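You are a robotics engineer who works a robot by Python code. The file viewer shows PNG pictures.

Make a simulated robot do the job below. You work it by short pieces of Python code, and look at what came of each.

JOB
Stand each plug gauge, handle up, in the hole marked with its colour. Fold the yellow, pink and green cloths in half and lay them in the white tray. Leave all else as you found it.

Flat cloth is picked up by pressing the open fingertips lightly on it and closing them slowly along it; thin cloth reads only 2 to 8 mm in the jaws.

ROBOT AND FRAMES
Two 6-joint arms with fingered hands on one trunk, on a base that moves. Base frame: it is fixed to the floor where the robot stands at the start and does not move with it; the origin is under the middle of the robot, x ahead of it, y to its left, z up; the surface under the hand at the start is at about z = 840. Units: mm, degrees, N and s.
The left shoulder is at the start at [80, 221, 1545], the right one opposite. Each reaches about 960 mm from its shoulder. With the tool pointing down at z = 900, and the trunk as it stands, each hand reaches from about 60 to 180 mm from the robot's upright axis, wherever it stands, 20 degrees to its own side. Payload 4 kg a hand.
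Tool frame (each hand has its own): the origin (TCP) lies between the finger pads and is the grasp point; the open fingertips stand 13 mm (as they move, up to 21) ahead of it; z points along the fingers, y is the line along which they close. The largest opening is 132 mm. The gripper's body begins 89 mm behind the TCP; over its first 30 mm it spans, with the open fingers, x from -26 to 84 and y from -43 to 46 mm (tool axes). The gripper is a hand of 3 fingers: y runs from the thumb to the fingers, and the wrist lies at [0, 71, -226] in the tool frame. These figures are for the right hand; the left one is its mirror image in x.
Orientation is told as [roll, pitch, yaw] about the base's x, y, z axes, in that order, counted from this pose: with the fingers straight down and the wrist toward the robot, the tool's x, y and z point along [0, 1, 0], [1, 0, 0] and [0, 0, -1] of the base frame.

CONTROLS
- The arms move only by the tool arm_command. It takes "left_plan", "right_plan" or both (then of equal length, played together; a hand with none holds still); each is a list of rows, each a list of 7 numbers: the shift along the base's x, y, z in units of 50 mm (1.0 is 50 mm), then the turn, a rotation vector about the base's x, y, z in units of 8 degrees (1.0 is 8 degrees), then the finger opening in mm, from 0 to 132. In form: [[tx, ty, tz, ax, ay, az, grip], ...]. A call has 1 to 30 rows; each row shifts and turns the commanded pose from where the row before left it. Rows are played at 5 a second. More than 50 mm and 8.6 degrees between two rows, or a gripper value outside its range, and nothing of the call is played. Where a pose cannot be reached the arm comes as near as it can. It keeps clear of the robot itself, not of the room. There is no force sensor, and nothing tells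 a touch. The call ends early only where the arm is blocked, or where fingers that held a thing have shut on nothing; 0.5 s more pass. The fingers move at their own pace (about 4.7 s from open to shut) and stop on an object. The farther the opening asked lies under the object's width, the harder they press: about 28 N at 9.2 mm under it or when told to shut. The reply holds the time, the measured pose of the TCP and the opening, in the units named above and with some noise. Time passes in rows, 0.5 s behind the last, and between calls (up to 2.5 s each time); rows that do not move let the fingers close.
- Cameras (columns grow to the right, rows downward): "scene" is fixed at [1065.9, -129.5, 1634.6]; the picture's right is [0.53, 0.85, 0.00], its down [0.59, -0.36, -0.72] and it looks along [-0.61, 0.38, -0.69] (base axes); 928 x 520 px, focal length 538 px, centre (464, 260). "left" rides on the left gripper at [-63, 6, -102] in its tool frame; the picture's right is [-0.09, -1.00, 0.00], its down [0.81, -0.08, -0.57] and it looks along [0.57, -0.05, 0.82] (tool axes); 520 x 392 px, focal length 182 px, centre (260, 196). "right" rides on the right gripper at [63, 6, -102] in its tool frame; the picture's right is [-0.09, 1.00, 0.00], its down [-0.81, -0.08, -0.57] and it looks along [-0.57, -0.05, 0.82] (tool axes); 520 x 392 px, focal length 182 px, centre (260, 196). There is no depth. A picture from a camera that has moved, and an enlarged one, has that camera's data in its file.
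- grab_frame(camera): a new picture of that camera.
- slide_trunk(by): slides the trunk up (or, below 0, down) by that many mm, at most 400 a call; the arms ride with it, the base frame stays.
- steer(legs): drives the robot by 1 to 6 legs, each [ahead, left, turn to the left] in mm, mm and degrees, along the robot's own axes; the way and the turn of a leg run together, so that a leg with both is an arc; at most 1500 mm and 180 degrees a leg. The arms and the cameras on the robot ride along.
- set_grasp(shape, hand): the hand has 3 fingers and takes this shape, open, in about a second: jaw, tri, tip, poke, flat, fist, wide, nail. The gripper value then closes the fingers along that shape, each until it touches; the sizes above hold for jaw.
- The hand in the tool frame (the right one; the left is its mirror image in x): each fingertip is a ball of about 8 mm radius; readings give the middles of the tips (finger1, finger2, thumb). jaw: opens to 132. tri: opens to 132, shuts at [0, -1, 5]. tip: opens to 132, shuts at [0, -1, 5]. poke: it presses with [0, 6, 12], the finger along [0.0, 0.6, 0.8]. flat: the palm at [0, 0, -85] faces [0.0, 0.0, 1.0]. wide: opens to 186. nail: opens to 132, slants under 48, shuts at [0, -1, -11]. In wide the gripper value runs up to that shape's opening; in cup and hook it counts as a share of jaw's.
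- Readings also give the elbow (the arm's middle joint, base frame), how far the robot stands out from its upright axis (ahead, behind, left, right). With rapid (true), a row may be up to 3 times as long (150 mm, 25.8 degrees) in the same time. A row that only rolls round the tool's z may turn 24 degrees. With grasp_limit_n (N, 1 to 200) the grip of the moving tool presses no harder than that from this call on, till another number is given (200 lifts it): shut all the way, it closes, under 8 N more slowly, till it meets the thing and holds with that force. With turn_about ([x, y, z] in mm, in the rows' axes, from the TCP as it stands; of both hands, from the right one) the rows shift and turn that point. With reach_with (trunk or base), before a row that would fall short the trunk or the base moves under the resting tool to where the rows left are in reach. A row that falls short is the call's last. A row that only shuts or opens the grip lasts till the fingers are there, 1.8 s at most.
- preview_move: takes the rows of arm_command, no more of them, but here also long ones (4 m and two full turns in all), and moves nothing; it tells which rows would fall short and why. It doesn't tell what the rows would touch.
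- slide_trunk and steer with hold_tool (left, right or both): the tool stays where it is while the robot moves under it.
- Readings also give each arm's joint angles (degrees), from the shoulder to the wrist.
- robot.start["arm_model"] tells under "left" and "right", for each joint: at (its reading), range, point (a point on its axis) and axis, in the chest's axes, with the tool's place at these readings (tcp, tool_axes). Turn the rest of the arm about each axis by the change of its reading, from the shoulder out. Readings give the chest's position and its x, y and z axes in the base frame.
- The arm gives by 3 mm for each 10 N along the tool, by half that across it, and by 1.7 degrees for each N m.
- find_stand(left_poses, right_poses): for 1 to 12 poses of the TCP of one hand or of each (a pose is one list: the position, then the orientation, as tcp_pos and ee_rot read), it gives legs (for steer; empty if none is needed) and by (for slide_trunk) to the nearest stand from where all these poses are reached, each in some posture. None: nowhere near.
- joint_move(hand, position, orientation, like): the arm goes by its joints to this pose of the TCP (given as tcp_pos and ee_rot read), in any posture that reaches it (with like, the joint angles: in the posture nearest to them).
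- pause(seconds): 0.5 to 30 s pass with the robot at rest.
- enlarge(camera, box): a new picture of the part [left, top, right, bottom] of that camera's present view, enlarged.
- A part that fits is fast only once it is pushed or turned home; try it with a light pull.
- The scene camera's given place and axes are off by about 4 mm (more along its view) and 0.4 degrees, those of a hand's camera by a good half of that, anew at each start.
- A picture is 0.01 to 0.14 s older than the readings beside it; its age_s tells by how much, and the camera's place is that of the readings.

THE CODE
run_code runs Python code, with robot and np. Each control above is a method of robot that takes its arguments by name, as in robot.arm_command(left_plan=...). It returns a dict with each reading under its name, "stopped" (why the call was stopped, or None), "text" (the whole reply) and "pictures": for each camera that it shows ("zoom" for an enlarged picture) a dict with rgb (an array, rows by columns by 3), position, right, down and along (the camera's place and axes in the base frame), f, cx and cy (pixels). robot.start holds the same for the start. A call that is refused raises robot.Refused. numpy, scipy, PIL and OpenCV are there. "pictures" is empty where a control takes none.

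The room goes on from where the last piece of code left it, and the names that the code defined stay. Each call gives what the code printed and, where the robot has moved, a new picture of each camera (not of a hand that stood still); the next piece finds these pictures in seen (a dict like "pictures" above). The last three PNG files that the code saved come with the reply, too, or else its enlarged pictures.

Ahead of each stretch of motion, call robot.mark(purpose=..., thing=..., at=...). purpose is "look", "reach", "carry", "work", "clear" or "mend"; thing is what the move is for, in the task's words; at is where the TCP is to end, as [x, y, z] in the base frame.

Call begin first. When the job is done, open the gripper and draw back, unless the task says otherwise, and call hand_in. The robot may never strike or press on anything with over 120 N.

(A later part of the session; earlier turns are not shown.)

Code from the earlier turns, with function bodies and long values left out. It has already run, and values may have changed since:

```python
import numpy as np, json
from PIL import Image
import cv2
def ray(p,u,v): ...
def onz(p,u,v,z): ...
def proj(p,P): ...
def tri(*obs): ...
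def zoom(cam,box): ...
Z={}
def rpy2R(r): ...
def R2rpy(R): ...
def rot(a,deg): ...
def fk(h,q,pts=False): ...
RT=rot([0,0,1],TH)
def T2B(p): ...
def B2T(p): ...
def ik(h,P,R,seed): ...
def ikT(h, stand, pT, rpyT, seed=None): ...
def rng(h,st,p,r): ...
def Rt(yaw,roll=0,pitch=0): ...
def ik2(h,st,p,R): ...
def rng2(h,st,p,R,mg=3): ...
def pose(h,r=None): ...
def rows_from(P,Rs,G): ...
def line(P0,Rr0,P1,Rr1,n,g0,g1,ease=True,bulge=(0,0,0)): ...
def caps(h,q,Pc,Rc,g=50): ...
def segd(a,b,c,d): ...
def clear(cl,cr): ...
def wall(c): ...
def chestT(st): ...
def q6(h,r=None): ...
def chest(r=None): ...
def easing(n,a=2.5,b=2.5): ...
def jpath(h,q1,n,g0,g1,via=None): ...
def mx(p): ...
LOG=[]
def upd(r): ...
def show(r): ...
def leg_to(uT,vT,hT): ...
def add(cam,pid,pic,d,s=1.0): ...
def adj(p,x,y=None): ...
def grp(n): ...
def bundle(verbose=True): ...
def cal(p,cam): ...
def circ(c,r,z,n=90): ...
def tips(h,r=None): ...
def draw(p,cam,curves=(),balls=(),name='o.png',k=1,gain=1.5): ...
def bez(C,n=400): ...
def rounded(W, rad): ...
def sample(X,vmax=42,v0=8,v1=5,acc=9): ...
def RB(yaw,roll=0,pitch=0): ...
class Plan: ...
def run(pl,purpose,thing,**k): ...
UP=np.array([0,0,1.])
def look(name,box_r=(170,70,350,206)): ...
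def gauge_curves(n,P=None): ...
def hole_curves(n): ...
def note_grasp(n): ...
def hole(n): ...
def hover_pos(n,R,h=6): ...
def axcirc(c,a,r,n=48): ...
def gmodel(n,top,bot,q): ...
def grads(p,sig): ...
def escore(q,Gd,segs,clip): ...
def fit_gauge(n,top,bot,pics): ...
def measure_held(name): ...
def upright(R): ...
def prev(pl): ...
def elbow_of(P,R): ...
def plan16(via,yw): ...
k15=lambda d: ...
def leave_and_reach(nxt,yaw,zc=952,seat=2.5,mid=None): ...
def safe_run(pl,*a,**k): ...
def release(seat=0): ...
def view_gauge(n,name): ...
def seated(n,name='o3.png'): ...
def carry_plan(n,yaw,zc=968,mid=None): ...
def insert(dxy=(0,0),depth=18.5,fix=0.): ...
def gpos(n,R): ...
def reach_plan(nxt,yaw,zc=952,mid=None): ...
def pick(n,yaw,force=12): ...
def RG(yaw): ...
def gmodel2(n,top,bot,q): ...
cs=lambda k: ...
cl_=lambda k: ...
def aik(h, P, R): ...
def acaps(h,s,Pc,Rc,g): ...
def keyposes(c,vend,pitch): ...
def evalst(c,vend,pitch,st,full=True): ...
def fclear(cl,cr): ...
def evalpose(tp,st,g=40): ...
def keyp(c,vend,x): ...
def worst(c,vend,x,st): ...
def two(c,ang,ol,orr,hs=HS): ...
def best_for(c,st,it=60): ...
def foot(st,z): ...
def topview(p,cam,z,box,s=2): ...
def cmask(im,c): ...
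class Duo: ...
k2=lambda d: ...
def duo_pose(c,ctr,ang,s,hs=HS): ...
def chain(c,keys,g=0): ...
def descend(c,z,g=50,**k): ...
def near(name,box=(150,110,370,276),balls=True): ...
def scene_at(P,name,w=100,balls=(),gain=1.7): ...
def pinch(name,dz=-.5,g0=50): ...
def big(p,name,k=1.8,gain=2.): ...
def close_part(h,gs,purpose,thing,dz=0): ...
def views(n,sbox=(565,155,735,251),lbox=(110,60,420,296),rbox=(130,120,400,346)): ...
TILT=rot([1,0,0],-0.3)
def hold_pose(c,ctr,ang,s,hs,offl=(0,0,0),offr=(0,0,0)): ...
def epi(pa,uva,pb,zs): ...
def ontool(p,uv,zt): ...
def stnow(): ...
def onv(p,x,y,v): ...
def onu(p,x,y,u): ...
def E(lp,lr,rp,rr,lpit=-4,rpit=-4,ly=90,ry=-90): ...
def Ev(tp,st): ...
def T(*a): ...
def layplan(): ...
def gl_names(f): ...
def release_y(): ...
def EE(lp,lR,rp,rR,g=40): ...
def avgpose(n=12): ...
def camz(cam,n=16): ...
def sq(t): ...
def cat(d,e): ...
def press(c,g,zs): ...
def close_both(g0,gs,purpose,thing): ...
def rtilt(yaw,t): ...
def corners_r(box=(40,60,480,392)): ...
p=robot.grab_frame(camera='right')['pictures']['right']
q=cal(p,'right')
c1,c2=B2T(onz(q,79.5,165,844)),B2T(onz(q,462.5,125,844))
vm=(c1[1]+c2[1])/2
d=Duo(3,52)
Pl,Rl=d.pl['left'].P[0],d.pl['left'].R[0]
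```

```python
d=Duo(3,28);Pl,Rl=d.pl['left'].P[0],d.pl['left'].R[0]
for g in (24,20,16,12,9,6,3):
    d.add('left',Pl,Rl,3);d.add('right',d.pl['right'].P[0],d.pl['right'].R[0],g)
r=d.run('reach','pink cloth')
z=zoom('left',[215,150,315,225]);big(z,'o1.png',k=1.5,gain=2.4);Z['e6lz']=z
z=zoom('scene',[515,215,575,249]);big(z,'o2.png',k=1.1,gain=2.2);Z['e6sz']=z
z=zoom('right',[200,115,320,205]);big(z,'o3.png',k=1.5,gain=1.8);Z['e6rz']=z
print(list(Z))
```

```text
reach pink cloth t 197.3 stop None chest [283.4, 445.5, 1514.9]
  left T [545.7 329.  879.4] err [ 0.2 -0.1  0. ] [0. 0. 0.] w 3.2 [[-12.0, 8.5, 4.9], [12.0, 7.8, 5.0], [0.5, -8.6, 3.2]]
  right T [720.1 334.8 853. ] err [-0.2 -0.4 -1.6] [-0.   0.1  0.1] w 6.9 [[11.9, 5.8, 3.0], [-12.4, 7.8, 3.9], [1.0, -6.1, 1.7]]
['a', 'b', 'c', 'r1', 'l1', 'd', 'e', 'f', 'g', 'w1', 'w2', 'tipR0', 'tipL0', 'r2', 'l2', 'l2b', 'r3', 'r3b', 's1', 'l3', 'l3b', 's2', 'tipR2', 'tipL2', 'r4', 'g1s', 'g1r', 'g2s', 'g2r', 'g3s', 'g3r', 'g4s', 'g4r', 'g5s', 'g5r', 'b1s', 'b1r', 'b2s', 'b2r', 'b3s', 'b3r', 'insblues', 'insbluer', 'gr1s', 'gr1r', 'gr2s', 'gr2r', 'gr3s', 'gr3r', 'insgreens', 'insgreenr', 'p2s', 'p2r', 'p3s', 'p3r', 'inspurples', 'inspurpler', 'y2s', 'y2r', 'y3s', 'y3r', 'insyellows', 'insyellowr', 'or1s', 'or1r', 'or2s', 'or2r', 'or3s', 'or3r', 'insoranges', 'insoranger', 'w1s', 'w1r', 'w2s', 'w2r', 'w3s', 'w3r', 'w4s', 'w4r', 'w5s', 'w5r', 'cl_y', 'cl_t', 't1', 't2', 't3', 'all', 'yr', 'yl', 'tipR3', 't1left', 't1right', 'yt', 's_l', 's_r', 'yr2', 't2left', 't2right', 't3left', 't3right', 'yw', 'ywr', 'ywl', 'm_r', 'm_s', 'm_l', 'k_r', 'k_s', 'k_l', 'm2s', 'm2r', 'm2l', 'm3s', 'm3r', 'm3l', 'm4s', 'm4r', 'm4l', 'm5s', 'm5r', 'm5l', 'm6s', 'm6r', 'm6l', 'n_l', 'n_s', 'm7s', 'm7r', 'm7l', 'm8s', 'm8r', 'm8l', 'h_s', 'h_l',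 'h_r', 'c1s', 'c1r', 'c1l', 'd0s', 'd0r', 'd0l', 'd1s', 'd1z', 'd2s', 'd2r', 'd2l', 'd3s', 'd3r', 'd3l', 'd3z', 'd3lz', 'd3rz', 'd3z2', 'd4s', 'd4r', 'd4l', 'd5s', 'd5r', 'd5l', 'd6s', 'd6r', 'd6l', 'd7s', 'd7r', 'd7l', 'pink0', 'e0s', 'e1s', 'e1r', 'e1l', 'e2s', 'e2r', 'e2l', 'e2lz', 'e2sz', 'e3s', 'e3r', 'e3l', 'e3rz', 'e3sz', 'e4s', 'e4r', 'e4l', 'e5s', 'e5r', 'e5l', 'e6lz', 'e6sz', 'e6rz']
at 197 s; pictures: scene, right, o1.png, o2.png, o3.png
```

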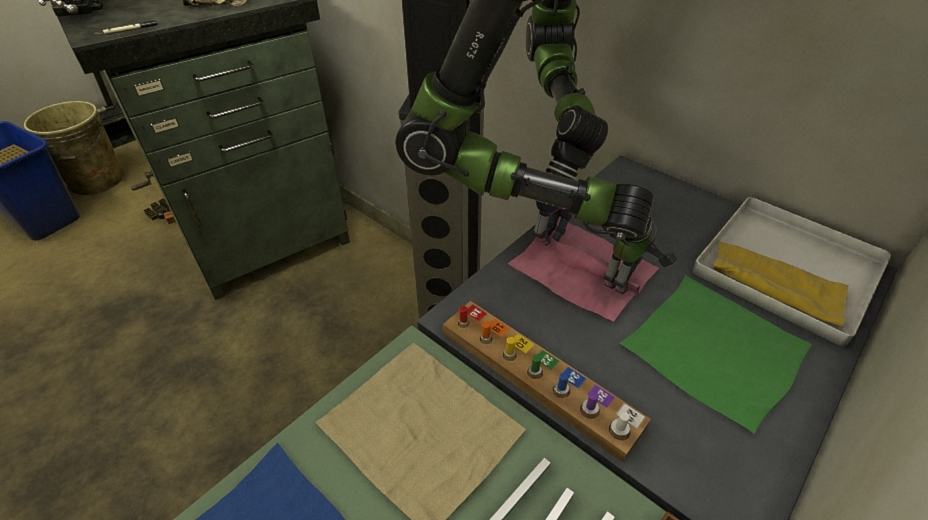

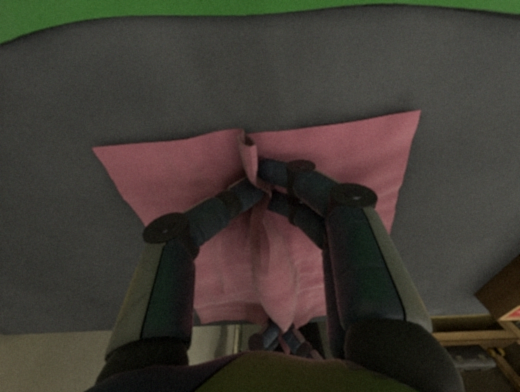

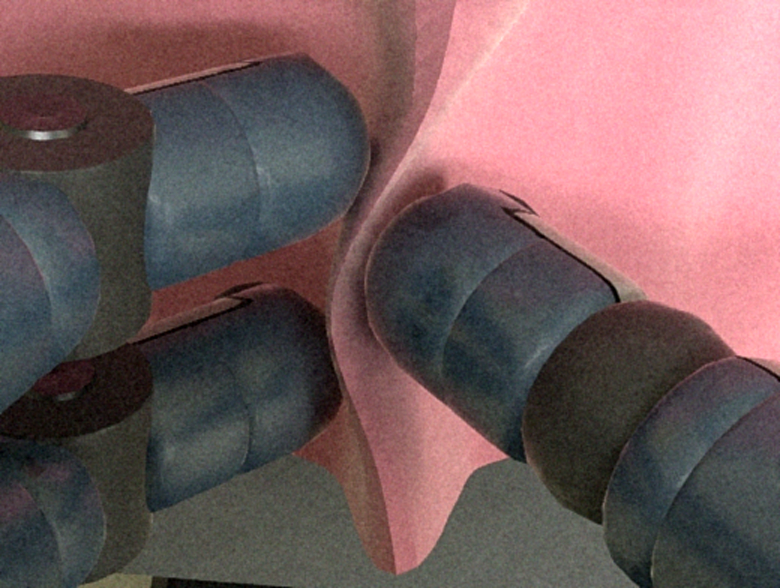

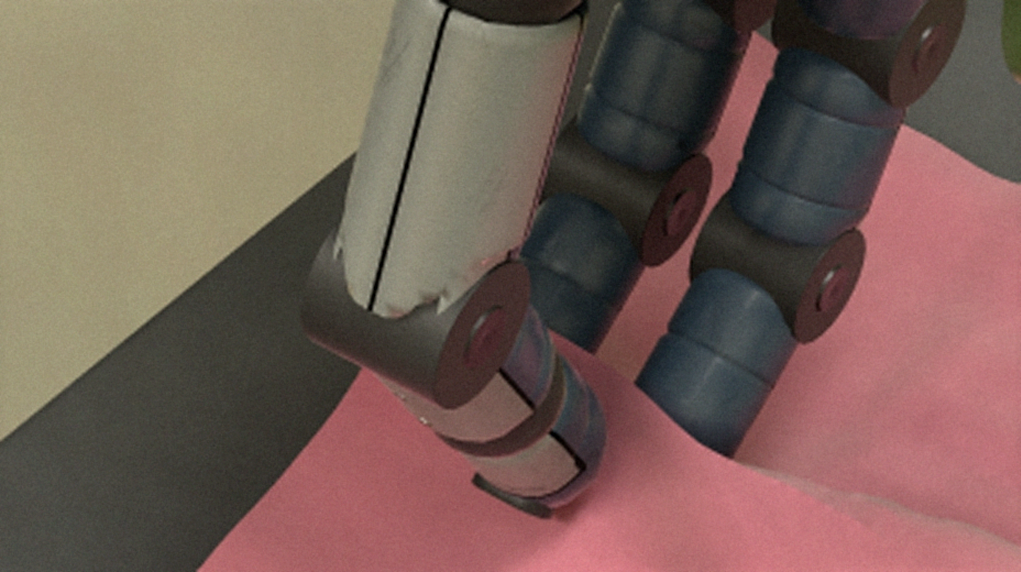

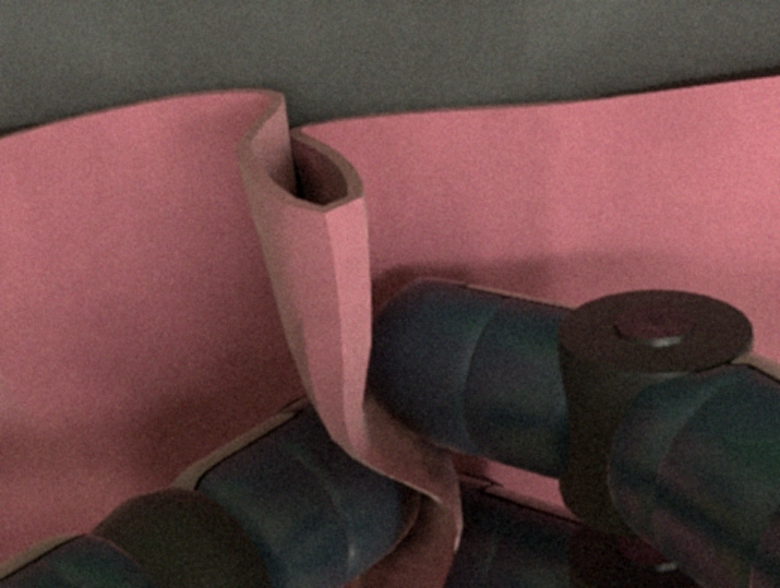

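```python
pl_=robot.grab_frame(camera='left')['pictures']['left'];pr_=robot.grab_frame(camera='right')['pictures']['right'];ps0=zoom('scene',[480,205,690,340])
ims=[]
for p_,cam in ((ps0,'scene'),(pl_,'left'),(pr_,'right')):
    im,U,V=topview(p_,cam,844,(480,780,200,470),1.6);o=np.clip(im*2.,0,255).astype(np.uint8).copy()
    for u in (520,545,580,630,680,720,745):
        row=im[int((780-u)*1.6)].astype(float)+1;vs=V[(row[:,0]>1.35*row[:,1])&(row[:,0]>50)];print(u,*( (vs.min().round(1),vs.max().round(1)) if len(vs) else ()),end=' | ')
    print()
    for h in('left','right'):
        for t in tips(h):
            q_=B2T(t);cv2.circle(o,(int((470-q_[1])*1.6),int((780-q_[0])*1.6)),13,(0,0,255),1)
    ims.append(o)
Image.fromarray(np.hstack(ims)).save('o1.png')
```

```text
520 237.5 401.2 | 545 237.5 436.2 | 580 238.1 438.1 | 630 233.8 440.0 | 680 235.0 339.4 | 720 241.9 437.5 | 745 243.8 435.0 | 
520 239.4 436.2 | 545 238.8 435.0 | 580 234.4 436.2 | 630 228.8 437.5 | 680 | 720 | 745 | 
520 251.2 447.5 | 545 270.0 438.8 | 580 263.1 426.9 | 630 283.1 411.2 | 680 232.5 366.9 | 720 237.5 437.5 | 745 241.2 436.9 |
at 197 s; pictures: o1.png
```

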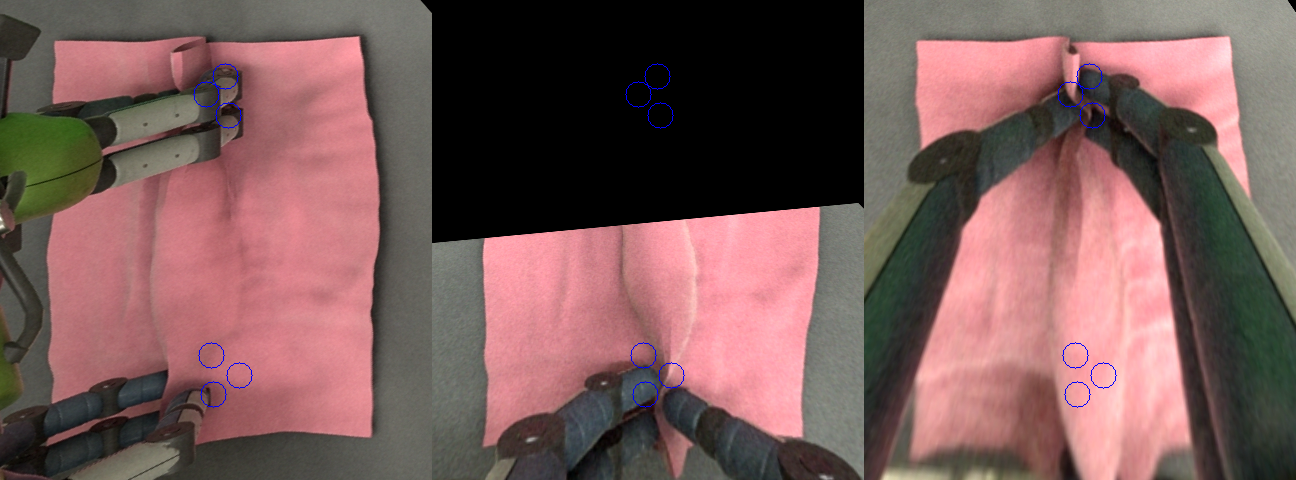

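```python
d=Duo(3,3);Pr,Rr=d.pl['right'].P[0],d.pl['right'].R[0]
for (u,v,z,g,dz) in [(545.7,330,879,9,1),(545.7,332,878,15,3),(545.5,334,877,21,5),(545,335.5,874,27,6),(545,336,869,33,6),(545,336,863,34,6),(545,336,858,34,6),(545,336,855,34,6),(545,336,853.4,34,6)]:
    d.add('left',T(u,v,z),rtilt(90,-.2),g);d.add('right',Pr+UP*dz,Rr,3)
r=d.run('mend','pink cloth')
views('e7',(480,205,690,323),(110,60,420,296),(40,60,480,392))
```

```text
mend pink cloth t 199.5 stop None chest [283.1, 445.5, 1515.0]
  left T [545.  336.1 855.1] err [-0.   0.1  1.7] [0.  0.2 0.2] w 34.3 [[-12.3, 24.9, 5.0], [12.1, 24.3, 5.1], [-0.3, -25.7, 3.7]]
  right T [719.8 334.1 859. ] err [-0.3 -0.6  0. ] [0. 0. 0.] w 0.9 [[11.6, 7.9, 5.1], [-13.0, 7.9, 5.7], [-0.6, -9.0, 4.1]]
at 200 s; pictures: scene, right, left, o1.png, o2.png, o3.png
```

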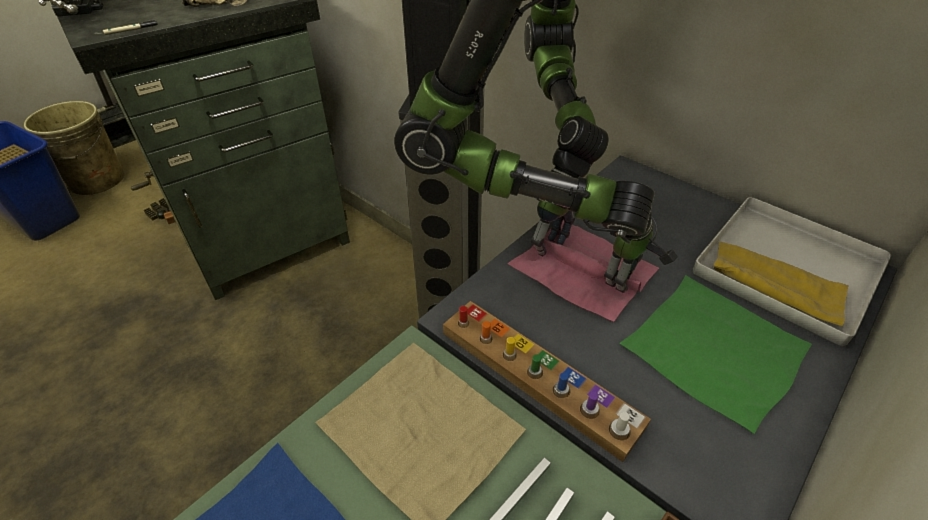

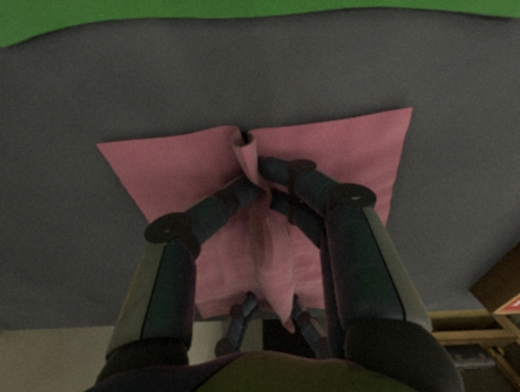

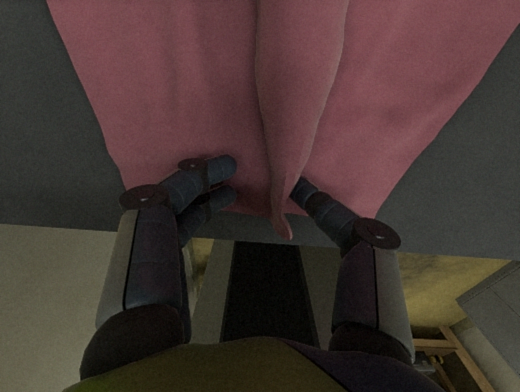

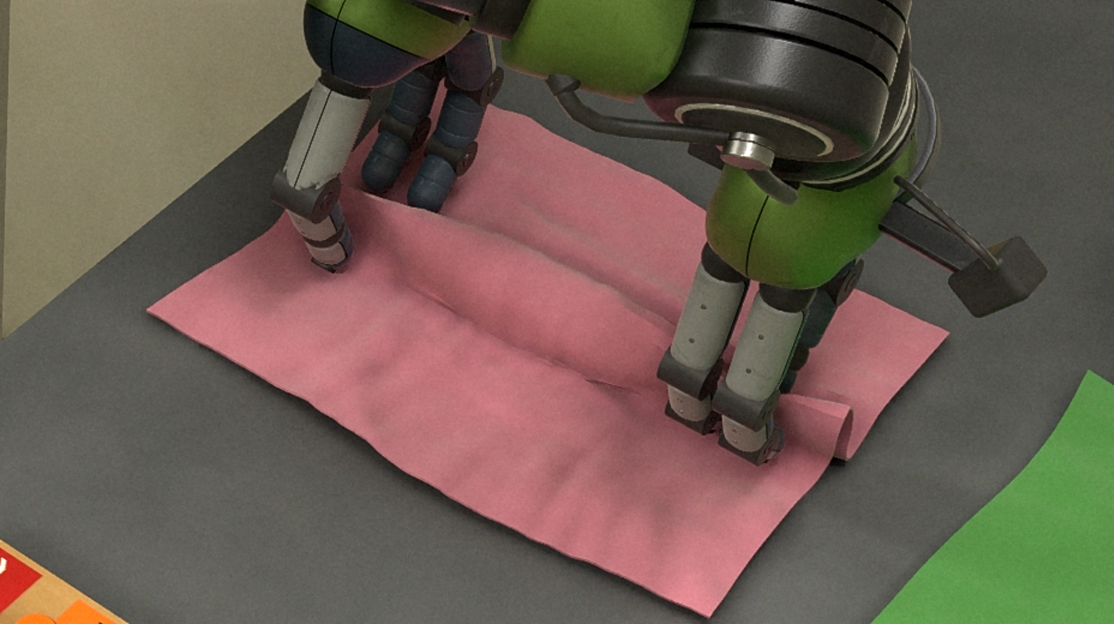

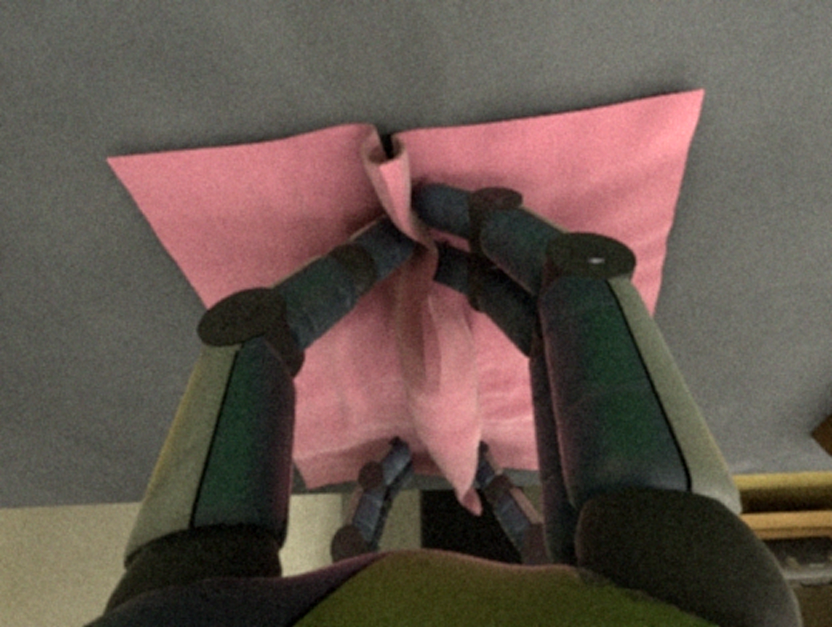

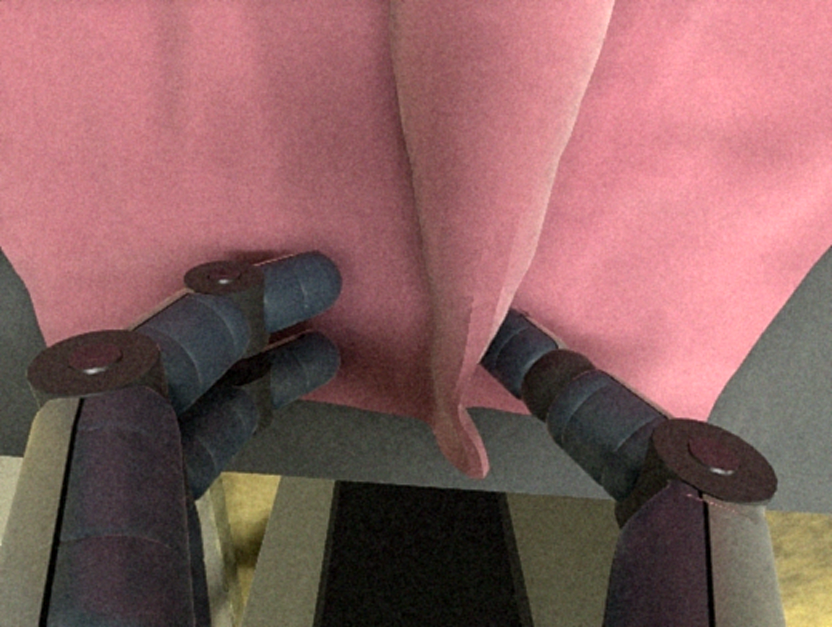

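```python
d=Duo(34,3)
for g in (30,26,22,18,14,10,6,3):
    d.add('left',d.pl['left'].P[0],d.pl['left'].R[0],g);d.add('right',d.pl['right'].P[0],d.pl['right'].R[0],3)
r=d.run('mend','pink cloth')
views('e8',(480,205,690,323),(110,60,420,296),(40,60,480,392))
def edges(c,box=(480,780,200,470),us=(520,545,580,630,680,720,745),sbox=(480,205,690,340)):
    for p_,cam in ((zoom('scene',list(sbox)),'scene'),(robot.grab_frame(camera='left')['pictures']['left'],'left'),(robot.grab_frame(camera='right')['pictures']['right'],'right')):
        im,U,V=topview(p_,cam,844,box,1.6);print(cam,end=' ')
        for u in us:
            row=im[int((box[1]-u)*1.6)].astype(float)+1
            k=(row[:,0]>1.35*row[:,1])&(row[:,0]>50) if c=='p' else (row[:,1]>1.3*row[:,0])&(row[:,1]>1.3*row[:,2])&(row[:,1]>35)
            vs=V[k];print(u,*((vs.min().round(1),vs.max().round(1)) if len(vs) else ()),end=' | ')
        print()
edges('p')
```

```text
mend pink cloth t 202.3 stop None chest [283.4, 445.6, 1514.9]
  left T [544.6 335.9 853.1] err [-0.4 -0.2 -2. ] [0. 0. 0.] w 9.4 [[-11.6, 6.8, 2.9], [11.7, 7.6, 3.1], [-0.5, -6.7, 0.7]]
  right T [720.1 334.2 858.9] err [ 0.2  0.  -0.1] [0. 0. 0.] w 0.5 [[11.6, 7.9, 5.1], [-13.0, 7.9, 5.7], [-0.6, -9.0, 4.1]]
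scene 520 258.1 418.8 | 545 256.9 433.1 | 580 251.2 436.2 | 630 240.6 438.8 | 680 236.9 339.4 | 720 238.8 436.2 | 745 239.4 437.5 | 
left 520 321.9 432.5 | 545 254.4 431.9 | 580 245.6 434.4 | 630 235.0 385.0 | 680 | 720 | 745 | 
right 520 266.2 432.5 | 545 270.0 438.1 | 580 275.0 426.2 | 630 283.1 411.9 | 680 235.6 366.2 | 720 236.9 437.5 | 745 236.2 438.1 |
at 202 s; pictures: scene, left, o1.png, o2.png, o3.png
```

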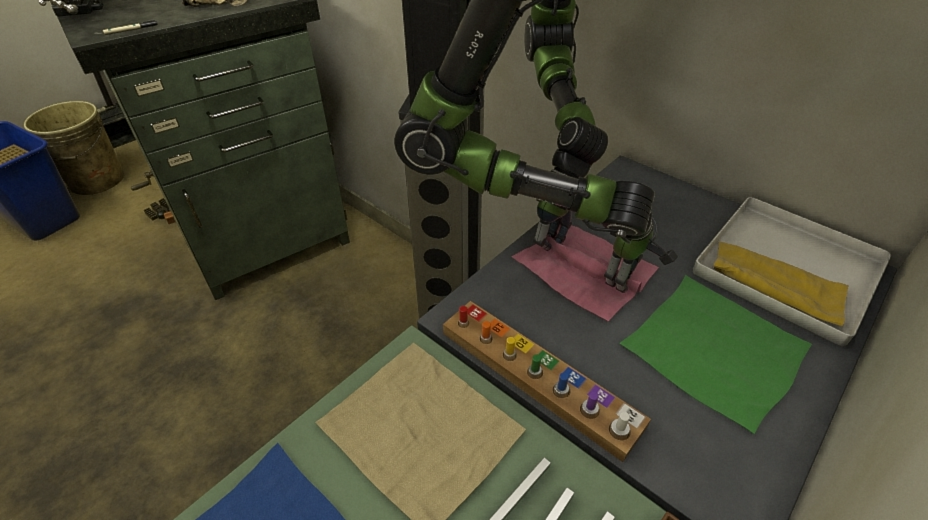

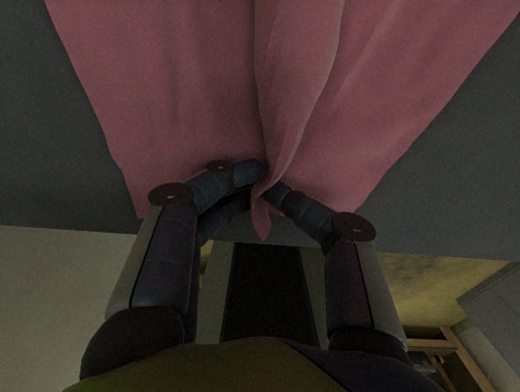

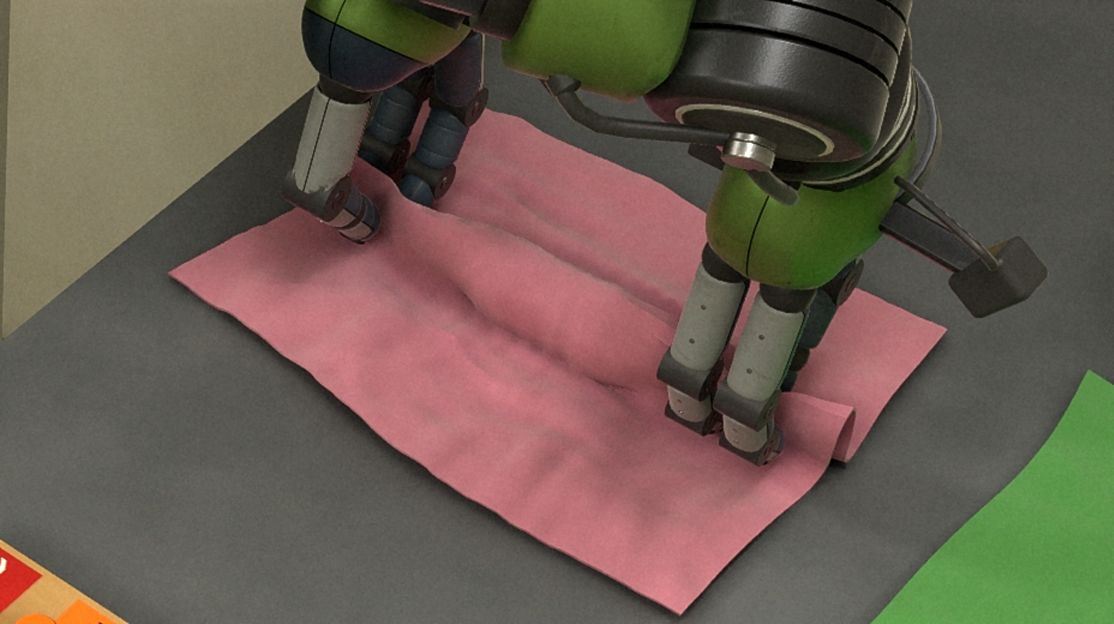

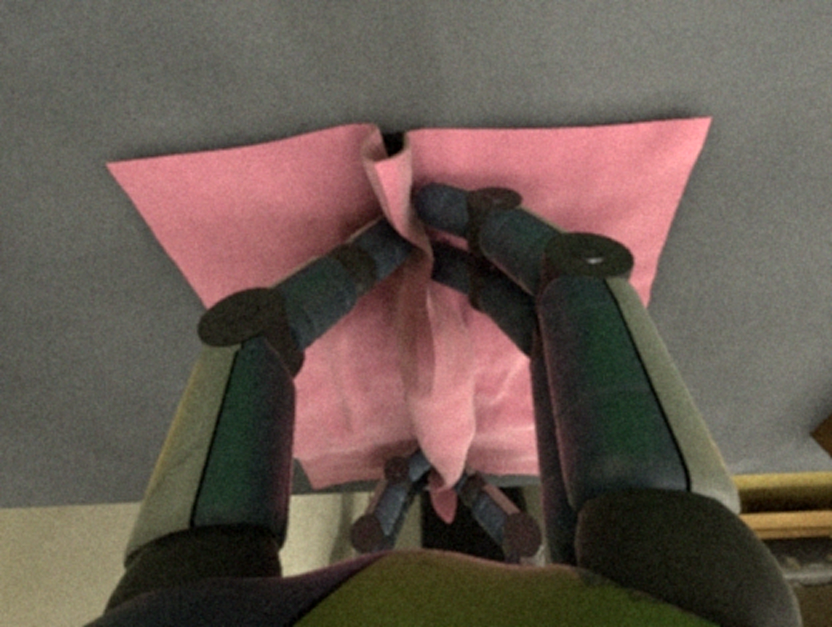

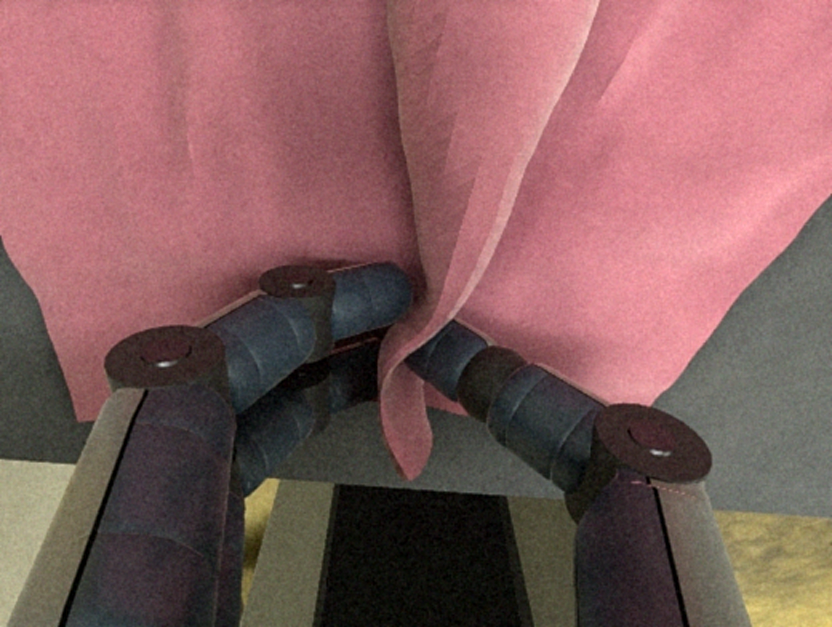

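```python
def carry_plan(Ws,dl,Rl,Rr,rs,**k):
    d=Duo(3,3);Lp=B2T(d.pl['left'].P[0]);Rp=B2T(d.pl['right'].P[0]);hs=np.linalg.norm((Rp-Lp)[:2])/2
    W={'left':[],'right':[]}
    for (u,v,z,ang),dz in zip(Ws,dl):
        e=np.array([np.cos(np.radians(ang)),np.sin(np.radians(ang)),0])*hs
        W['left'].append(T2B(np.array([u,v,z+dz])-e));W['right'].append(T2B(np.array([u,v,z])+e))
    return d.go(W,{'left':Rl,'right':Rr},rs=rs,**k)
d=carry_plan([(640,338,945,0),(700,390,1012,0),(950,660,1012,0),(956,672,978,0)],[-9,-10,-10,-10],RB(90,22,-4),RB(-90,20,-5),(.25,.9),rad=45,vmax=34,v0=4,v1=4,acc=4.5)
print(d.check());print(d.prev())
for h in('left','right'): print(h,[tuple(int(x) for x in B2T(p).round()) for p in d.pl[h].P])
print([round(float(np.linalg.norm(a-b)),1) for a,b in zip(d.pl['left'].P,d.pl['right'].P)])
```

```text
{'n': 24, 'steps': [array([33.3,  2. ]), array([33.6,  1.9])], 'lj6': (23, 16), 'rq4': (34, 8), 'arms': (41, 24)}
['every row is in reach']
left [(545, 336, 853), (545, 336, 857), (546, 336, 865), (547, 337, 878), (549, 337, 895), (552, 339, 916), (561, 346, 940), (576, 359, 962), (596, 376, 983), (618, 397, 997), (641, 421, 1002), (663, 445, 1002), (686, 470, 1002), (709, 494, 1002), (731, 518, 1002), (754, 543, 1002), (777, 567, 1002), (799, 592, 1002), (820, 614, 1002), (837, 633, 1002), (851, 649, 997), (861, 660, 988), (865, 667, 979), (868, 671, 972), (868, 672, 968)]
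right [(720, 334, 859), (720, 334, 863), (721, 335, 871), (722, 335, 884), (724, 336, 901), (727, 338, 922), (735, 345, 946), (750, 357, 970), (770, 375, 991), (791, 395, 1006), (814, 419, 1012), (837, 443, 1012), (860, 468, 1012), (883, 493, 1012), (906, 517, 1012), (928, 542, 1012), (951, 567, 1012), (974, 591, 1012), (995, 614, 1012), (1013, 633, 1012), (1027, 649, 1007), (1036, 660, 999), (1041, 667, 989), (1043, 671, 982), (1044, 672, 978)]
[175.6, 175.5, 175.5, 175.5, 175.4, 175.0, 174.4, 174.0, 173.9, 173.9, 174.1, 174.2, 174.4, 174.5, 174.7, 174.9, 175.0, 175.2, 175.3, 175.4, 175.6, 175.7, 175.7, 175.7, 175.7]
at 202 s; pictures: scene
```

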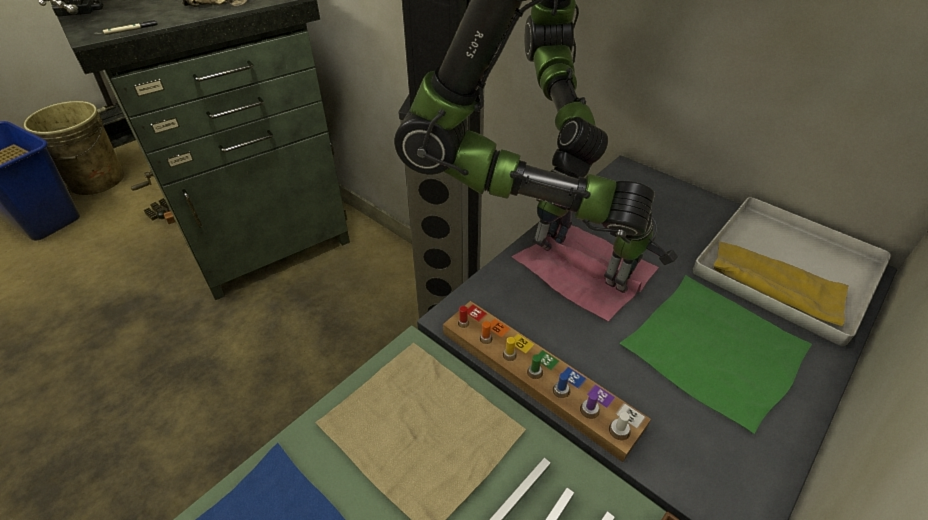

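```python
r=d.run('carry','pink cloth')
views('f0',(660,160,910,301),(0,0,520,392),(0,0,520,392))
```

```text
carry pink cloth t 208.5 stop None chest [286.3, 448.5, 1514.9]
  left T [868.5 672.2 967.8] err [ 0.2  0.2 -0.2] [-0.1 -0.  -0.3] w 1.6 [[-13.0, 8.3, 4.6], [11.5, 7.4, 5.5], [-0.3, -10.6, 4.2]]
  right T [1044.   672.9  978.1] err [0.3 0.9 0.1] [ 0.1 -0.  -0. ] w 4.1 [[11.3, 10.0, 4.9], [-11.6, 10.4, 5.2], [0.3, -12.0, 3.0]]
at 209 s; pictures: scene, right, left, o1.png, o2.png, o3.png
```

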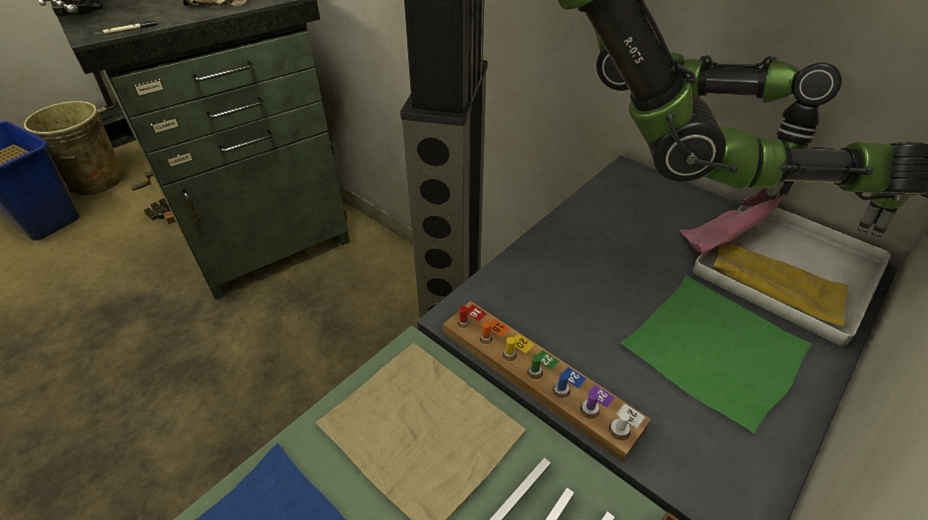

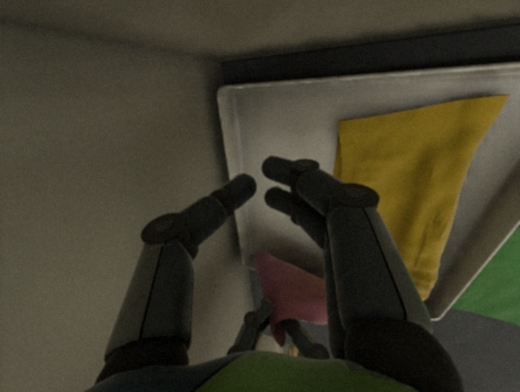

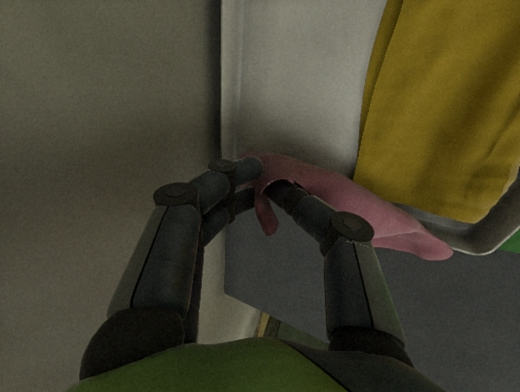

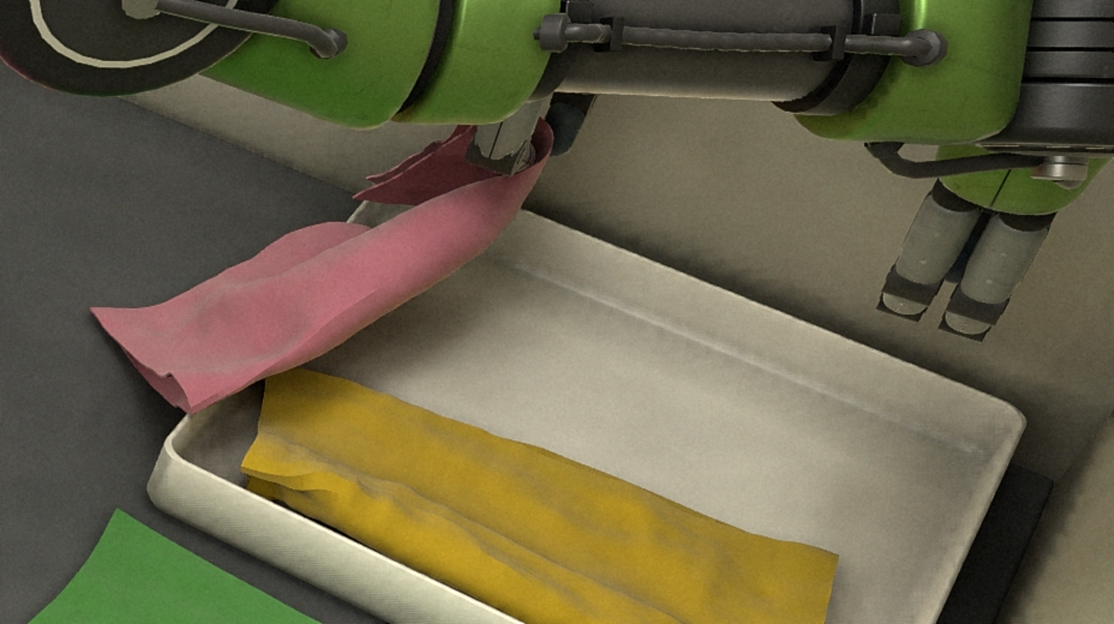

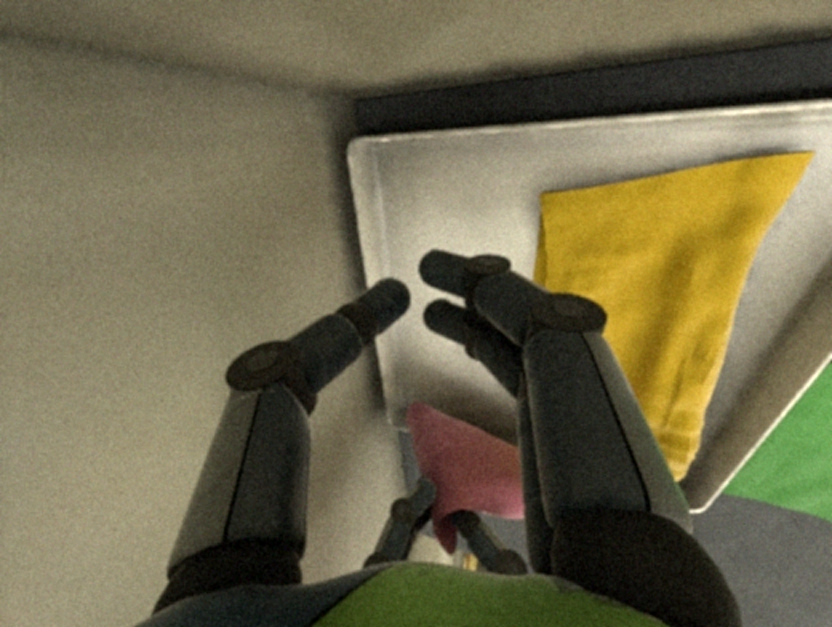

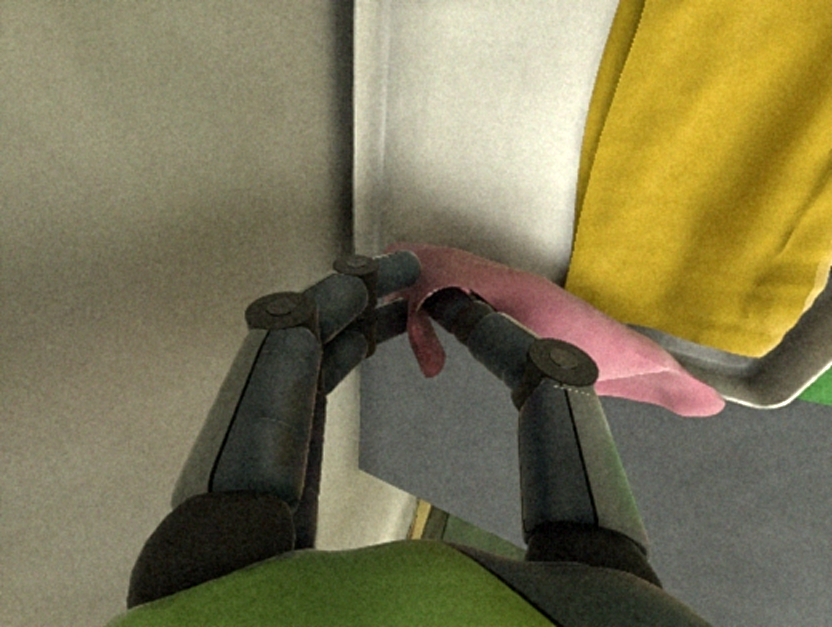

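```python
z=zoom('scene',[670,180,810,258]);big(z,'o1.png',k=1.3,gain=2.2);Z['f0sz']=z
z=zoom('left',[215,130,465,318]);big(z,'o2.png',k=1.8,gain=2.4);Z['f0lz']=z
z=zoom('right',[225,235,345,325]);big(z,'o3.png',k=1.5,gain=2.2);Z['f0rz']=z
st=stnow();RP=((1010,200,930),RB(-94))
for P_ in [(850,620,1060),(870,620,1125),(960,660,1125),(1050,700,1110),(1050,700,1075),(960,660,980),(870,615,885)]:
    print(P_,[(ro,pi_,EE(P_,RB(90,ro,pi_),*RP)) for ro,pi_ in [(22,-4),(22,-15),(22,-25),(10,-15),(35,-15)]])
```

```text
(850, 620, 1060) [(22, -4, {'lj6': 5, 'rj6': 50}), (22, -15, {'lj6': 32, 'rj6': 50}), (22, -25, {'rj6': 50}), (10, -15, {'lj6': 25, 'rj6': 50}), (35, -15, {'lj6': 39, 'rj6': 50})]
(870, 620, 1125) [(22, -4, {'lj6': -18, 'rj6': 50}), (22, -15, {'lj6': 6, 'rj6': 50}), (22, -25, {'lj6': 34, 'rj6': 50}), (10, -15, {'lj6': 4, 'rj6': 50}), (35, -15, {'lj6': 12, 'rj6': 50})]
(960, 660, 1125) [(22, -4, {'lj6': 6, 'rj6': 50}), (22, -15, {'lj6': 26, 'rj6': 50}), (22, -25, {'lj6': 49, 'rj6': 50}), (10, -15, {'lj6': 21, 'rj6': 50, 'wall': 31}), (35, -15, {'lj6': 33, 'rj6': 50})]
(1050, 700, 1110) [(22, -4, {'lj6': 59, 'lq4': 36, 'rj6': 50, 'wall': 33}), (22, -15, {'rj6': 50, 'wall': 33}), (22, -25, {'rj6': 50, 'wall': 33}), (10, -15, {'lj6': 57, 'rj6': 50, 'wall': -9}), (35, -15, {'rj6': 50, 'wall': 40})]
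(1050, 700, 1075) [(22, -4, {'lq4': 21, 'rj6': 50, 'wall': 33}), (22, -15, {'rj6': 50, 'wall': 33}), (22, -25, {'rj6': 50, 'wall': 33}), (10, -15, {'lq4': 58, 'rj6': 50, 'wall': -9}), (35, -15, {'rj6': 50, 'wall': 40})]
(960, 660, 980) [(22, -4, {'rj6': 50}), (22, -15, {'rj6': 50}), (22, -25, {'rj6': 50}), (10, -15, {'rj6': 50, 'wall': 31}), (35, -15, {'rj6': 50})]
(870, 615, 885) [(22, -4, {'rj6': 50}), (22, -15, {'rj6': 50}), (22, -25, {'rj6': 50}), (10, -15, {'rj6': 50}), (35, -15, {'rj6': 50})]
at 209 s; pictures: o1.png, o2.png, o3.png
```

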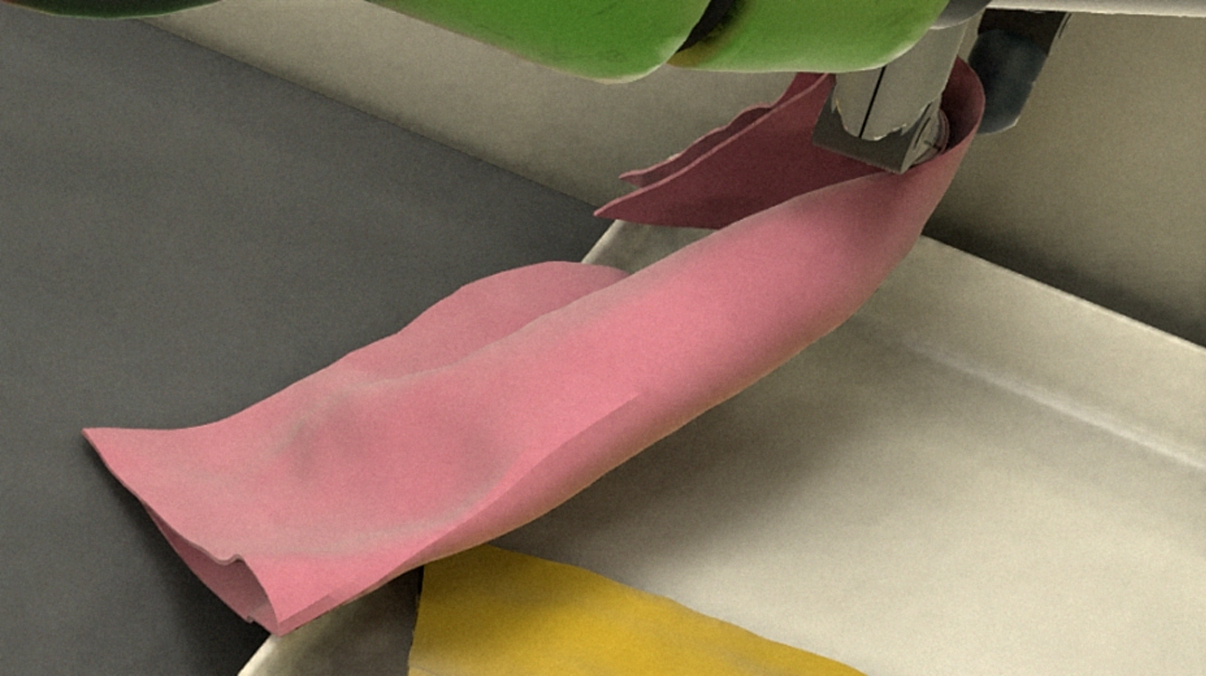

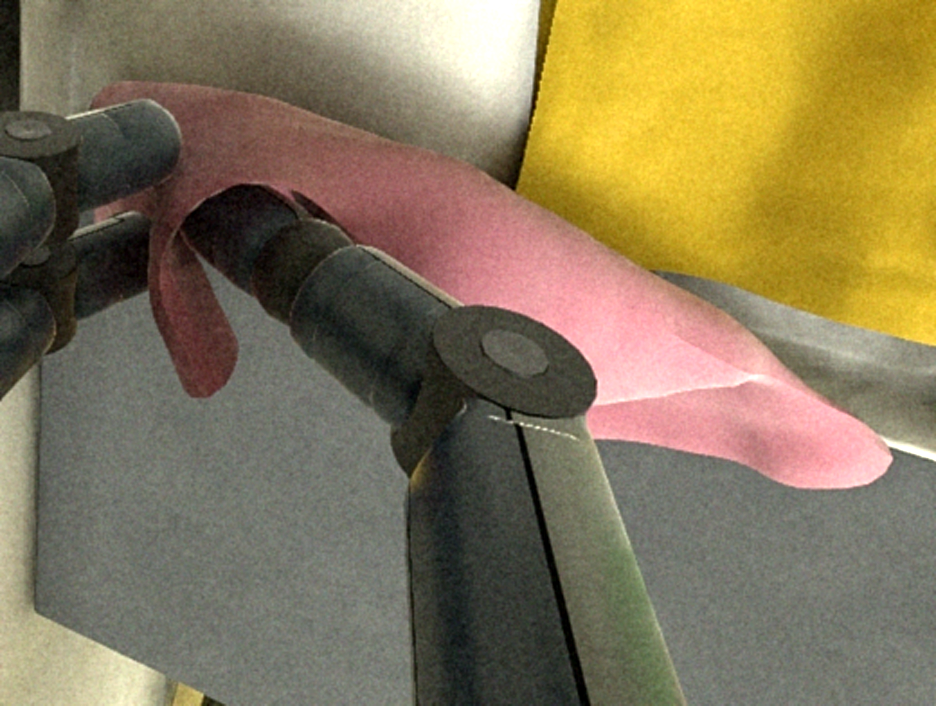

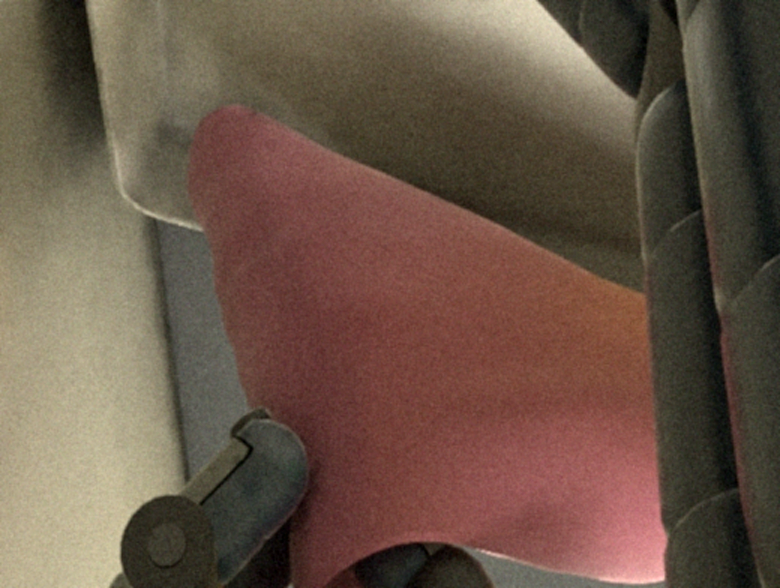

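```python
d=Duo(0,4)
d.go({'right':[T(1035,520,985),T(1012,215,935)]},{'right':RB(-94.2)@TILT},g=50,rad=60,rs=(0,.8),gs=(0,.8),vmax=46,v0=8,v1=6,acc=12)
n=len(d.pl['right'].P)
for i in range(n-1): d.add('left',d.pl['left'].P[0],d.pl['left'].R[0],0)
print(d.check());r=d.run('mend','pink cloth',grasp_limit_n=5)
z=zoom('scene',[670,160,850,261]);big(z,'o1.png',k=1.2,gain=2.2);Z['f1sz']=z
z=zoom('left',[190,130,350,250]);big(z,'o2.png',k=1.8,gain=2.6);Z['f1lz']=z
```

```text
{'n': 14, 'steps': [array([0., 0.]), array([44.7,  2.6])], 'lj6': (44, 0), 'arms': (41, 0)}
mend pink cloth t 211.8 stop None chest [286.4, 446.9, 1514.9]
  left T [868.9 671.2 968.1] err [ 0.4 -1.   0.3] [0.1 0.1 0. ] w 1.2 [[-12.0, 6.5, 4.6], [11.5, 7.4, 5.5], [-0.8, -8.1, 3.0]]
  right T [1011.9  213.8  935.4] err [-0.1 -1.2  0.4] [ 0.3 -0.   0.1] w 49.9 [[11.5, 33.0, 5.5], [-11.7, 33.5, 5.2], [0.8, -34.1, 3.8]]
at 212 s; pictures: scene, right, o1.png, o2.png
```

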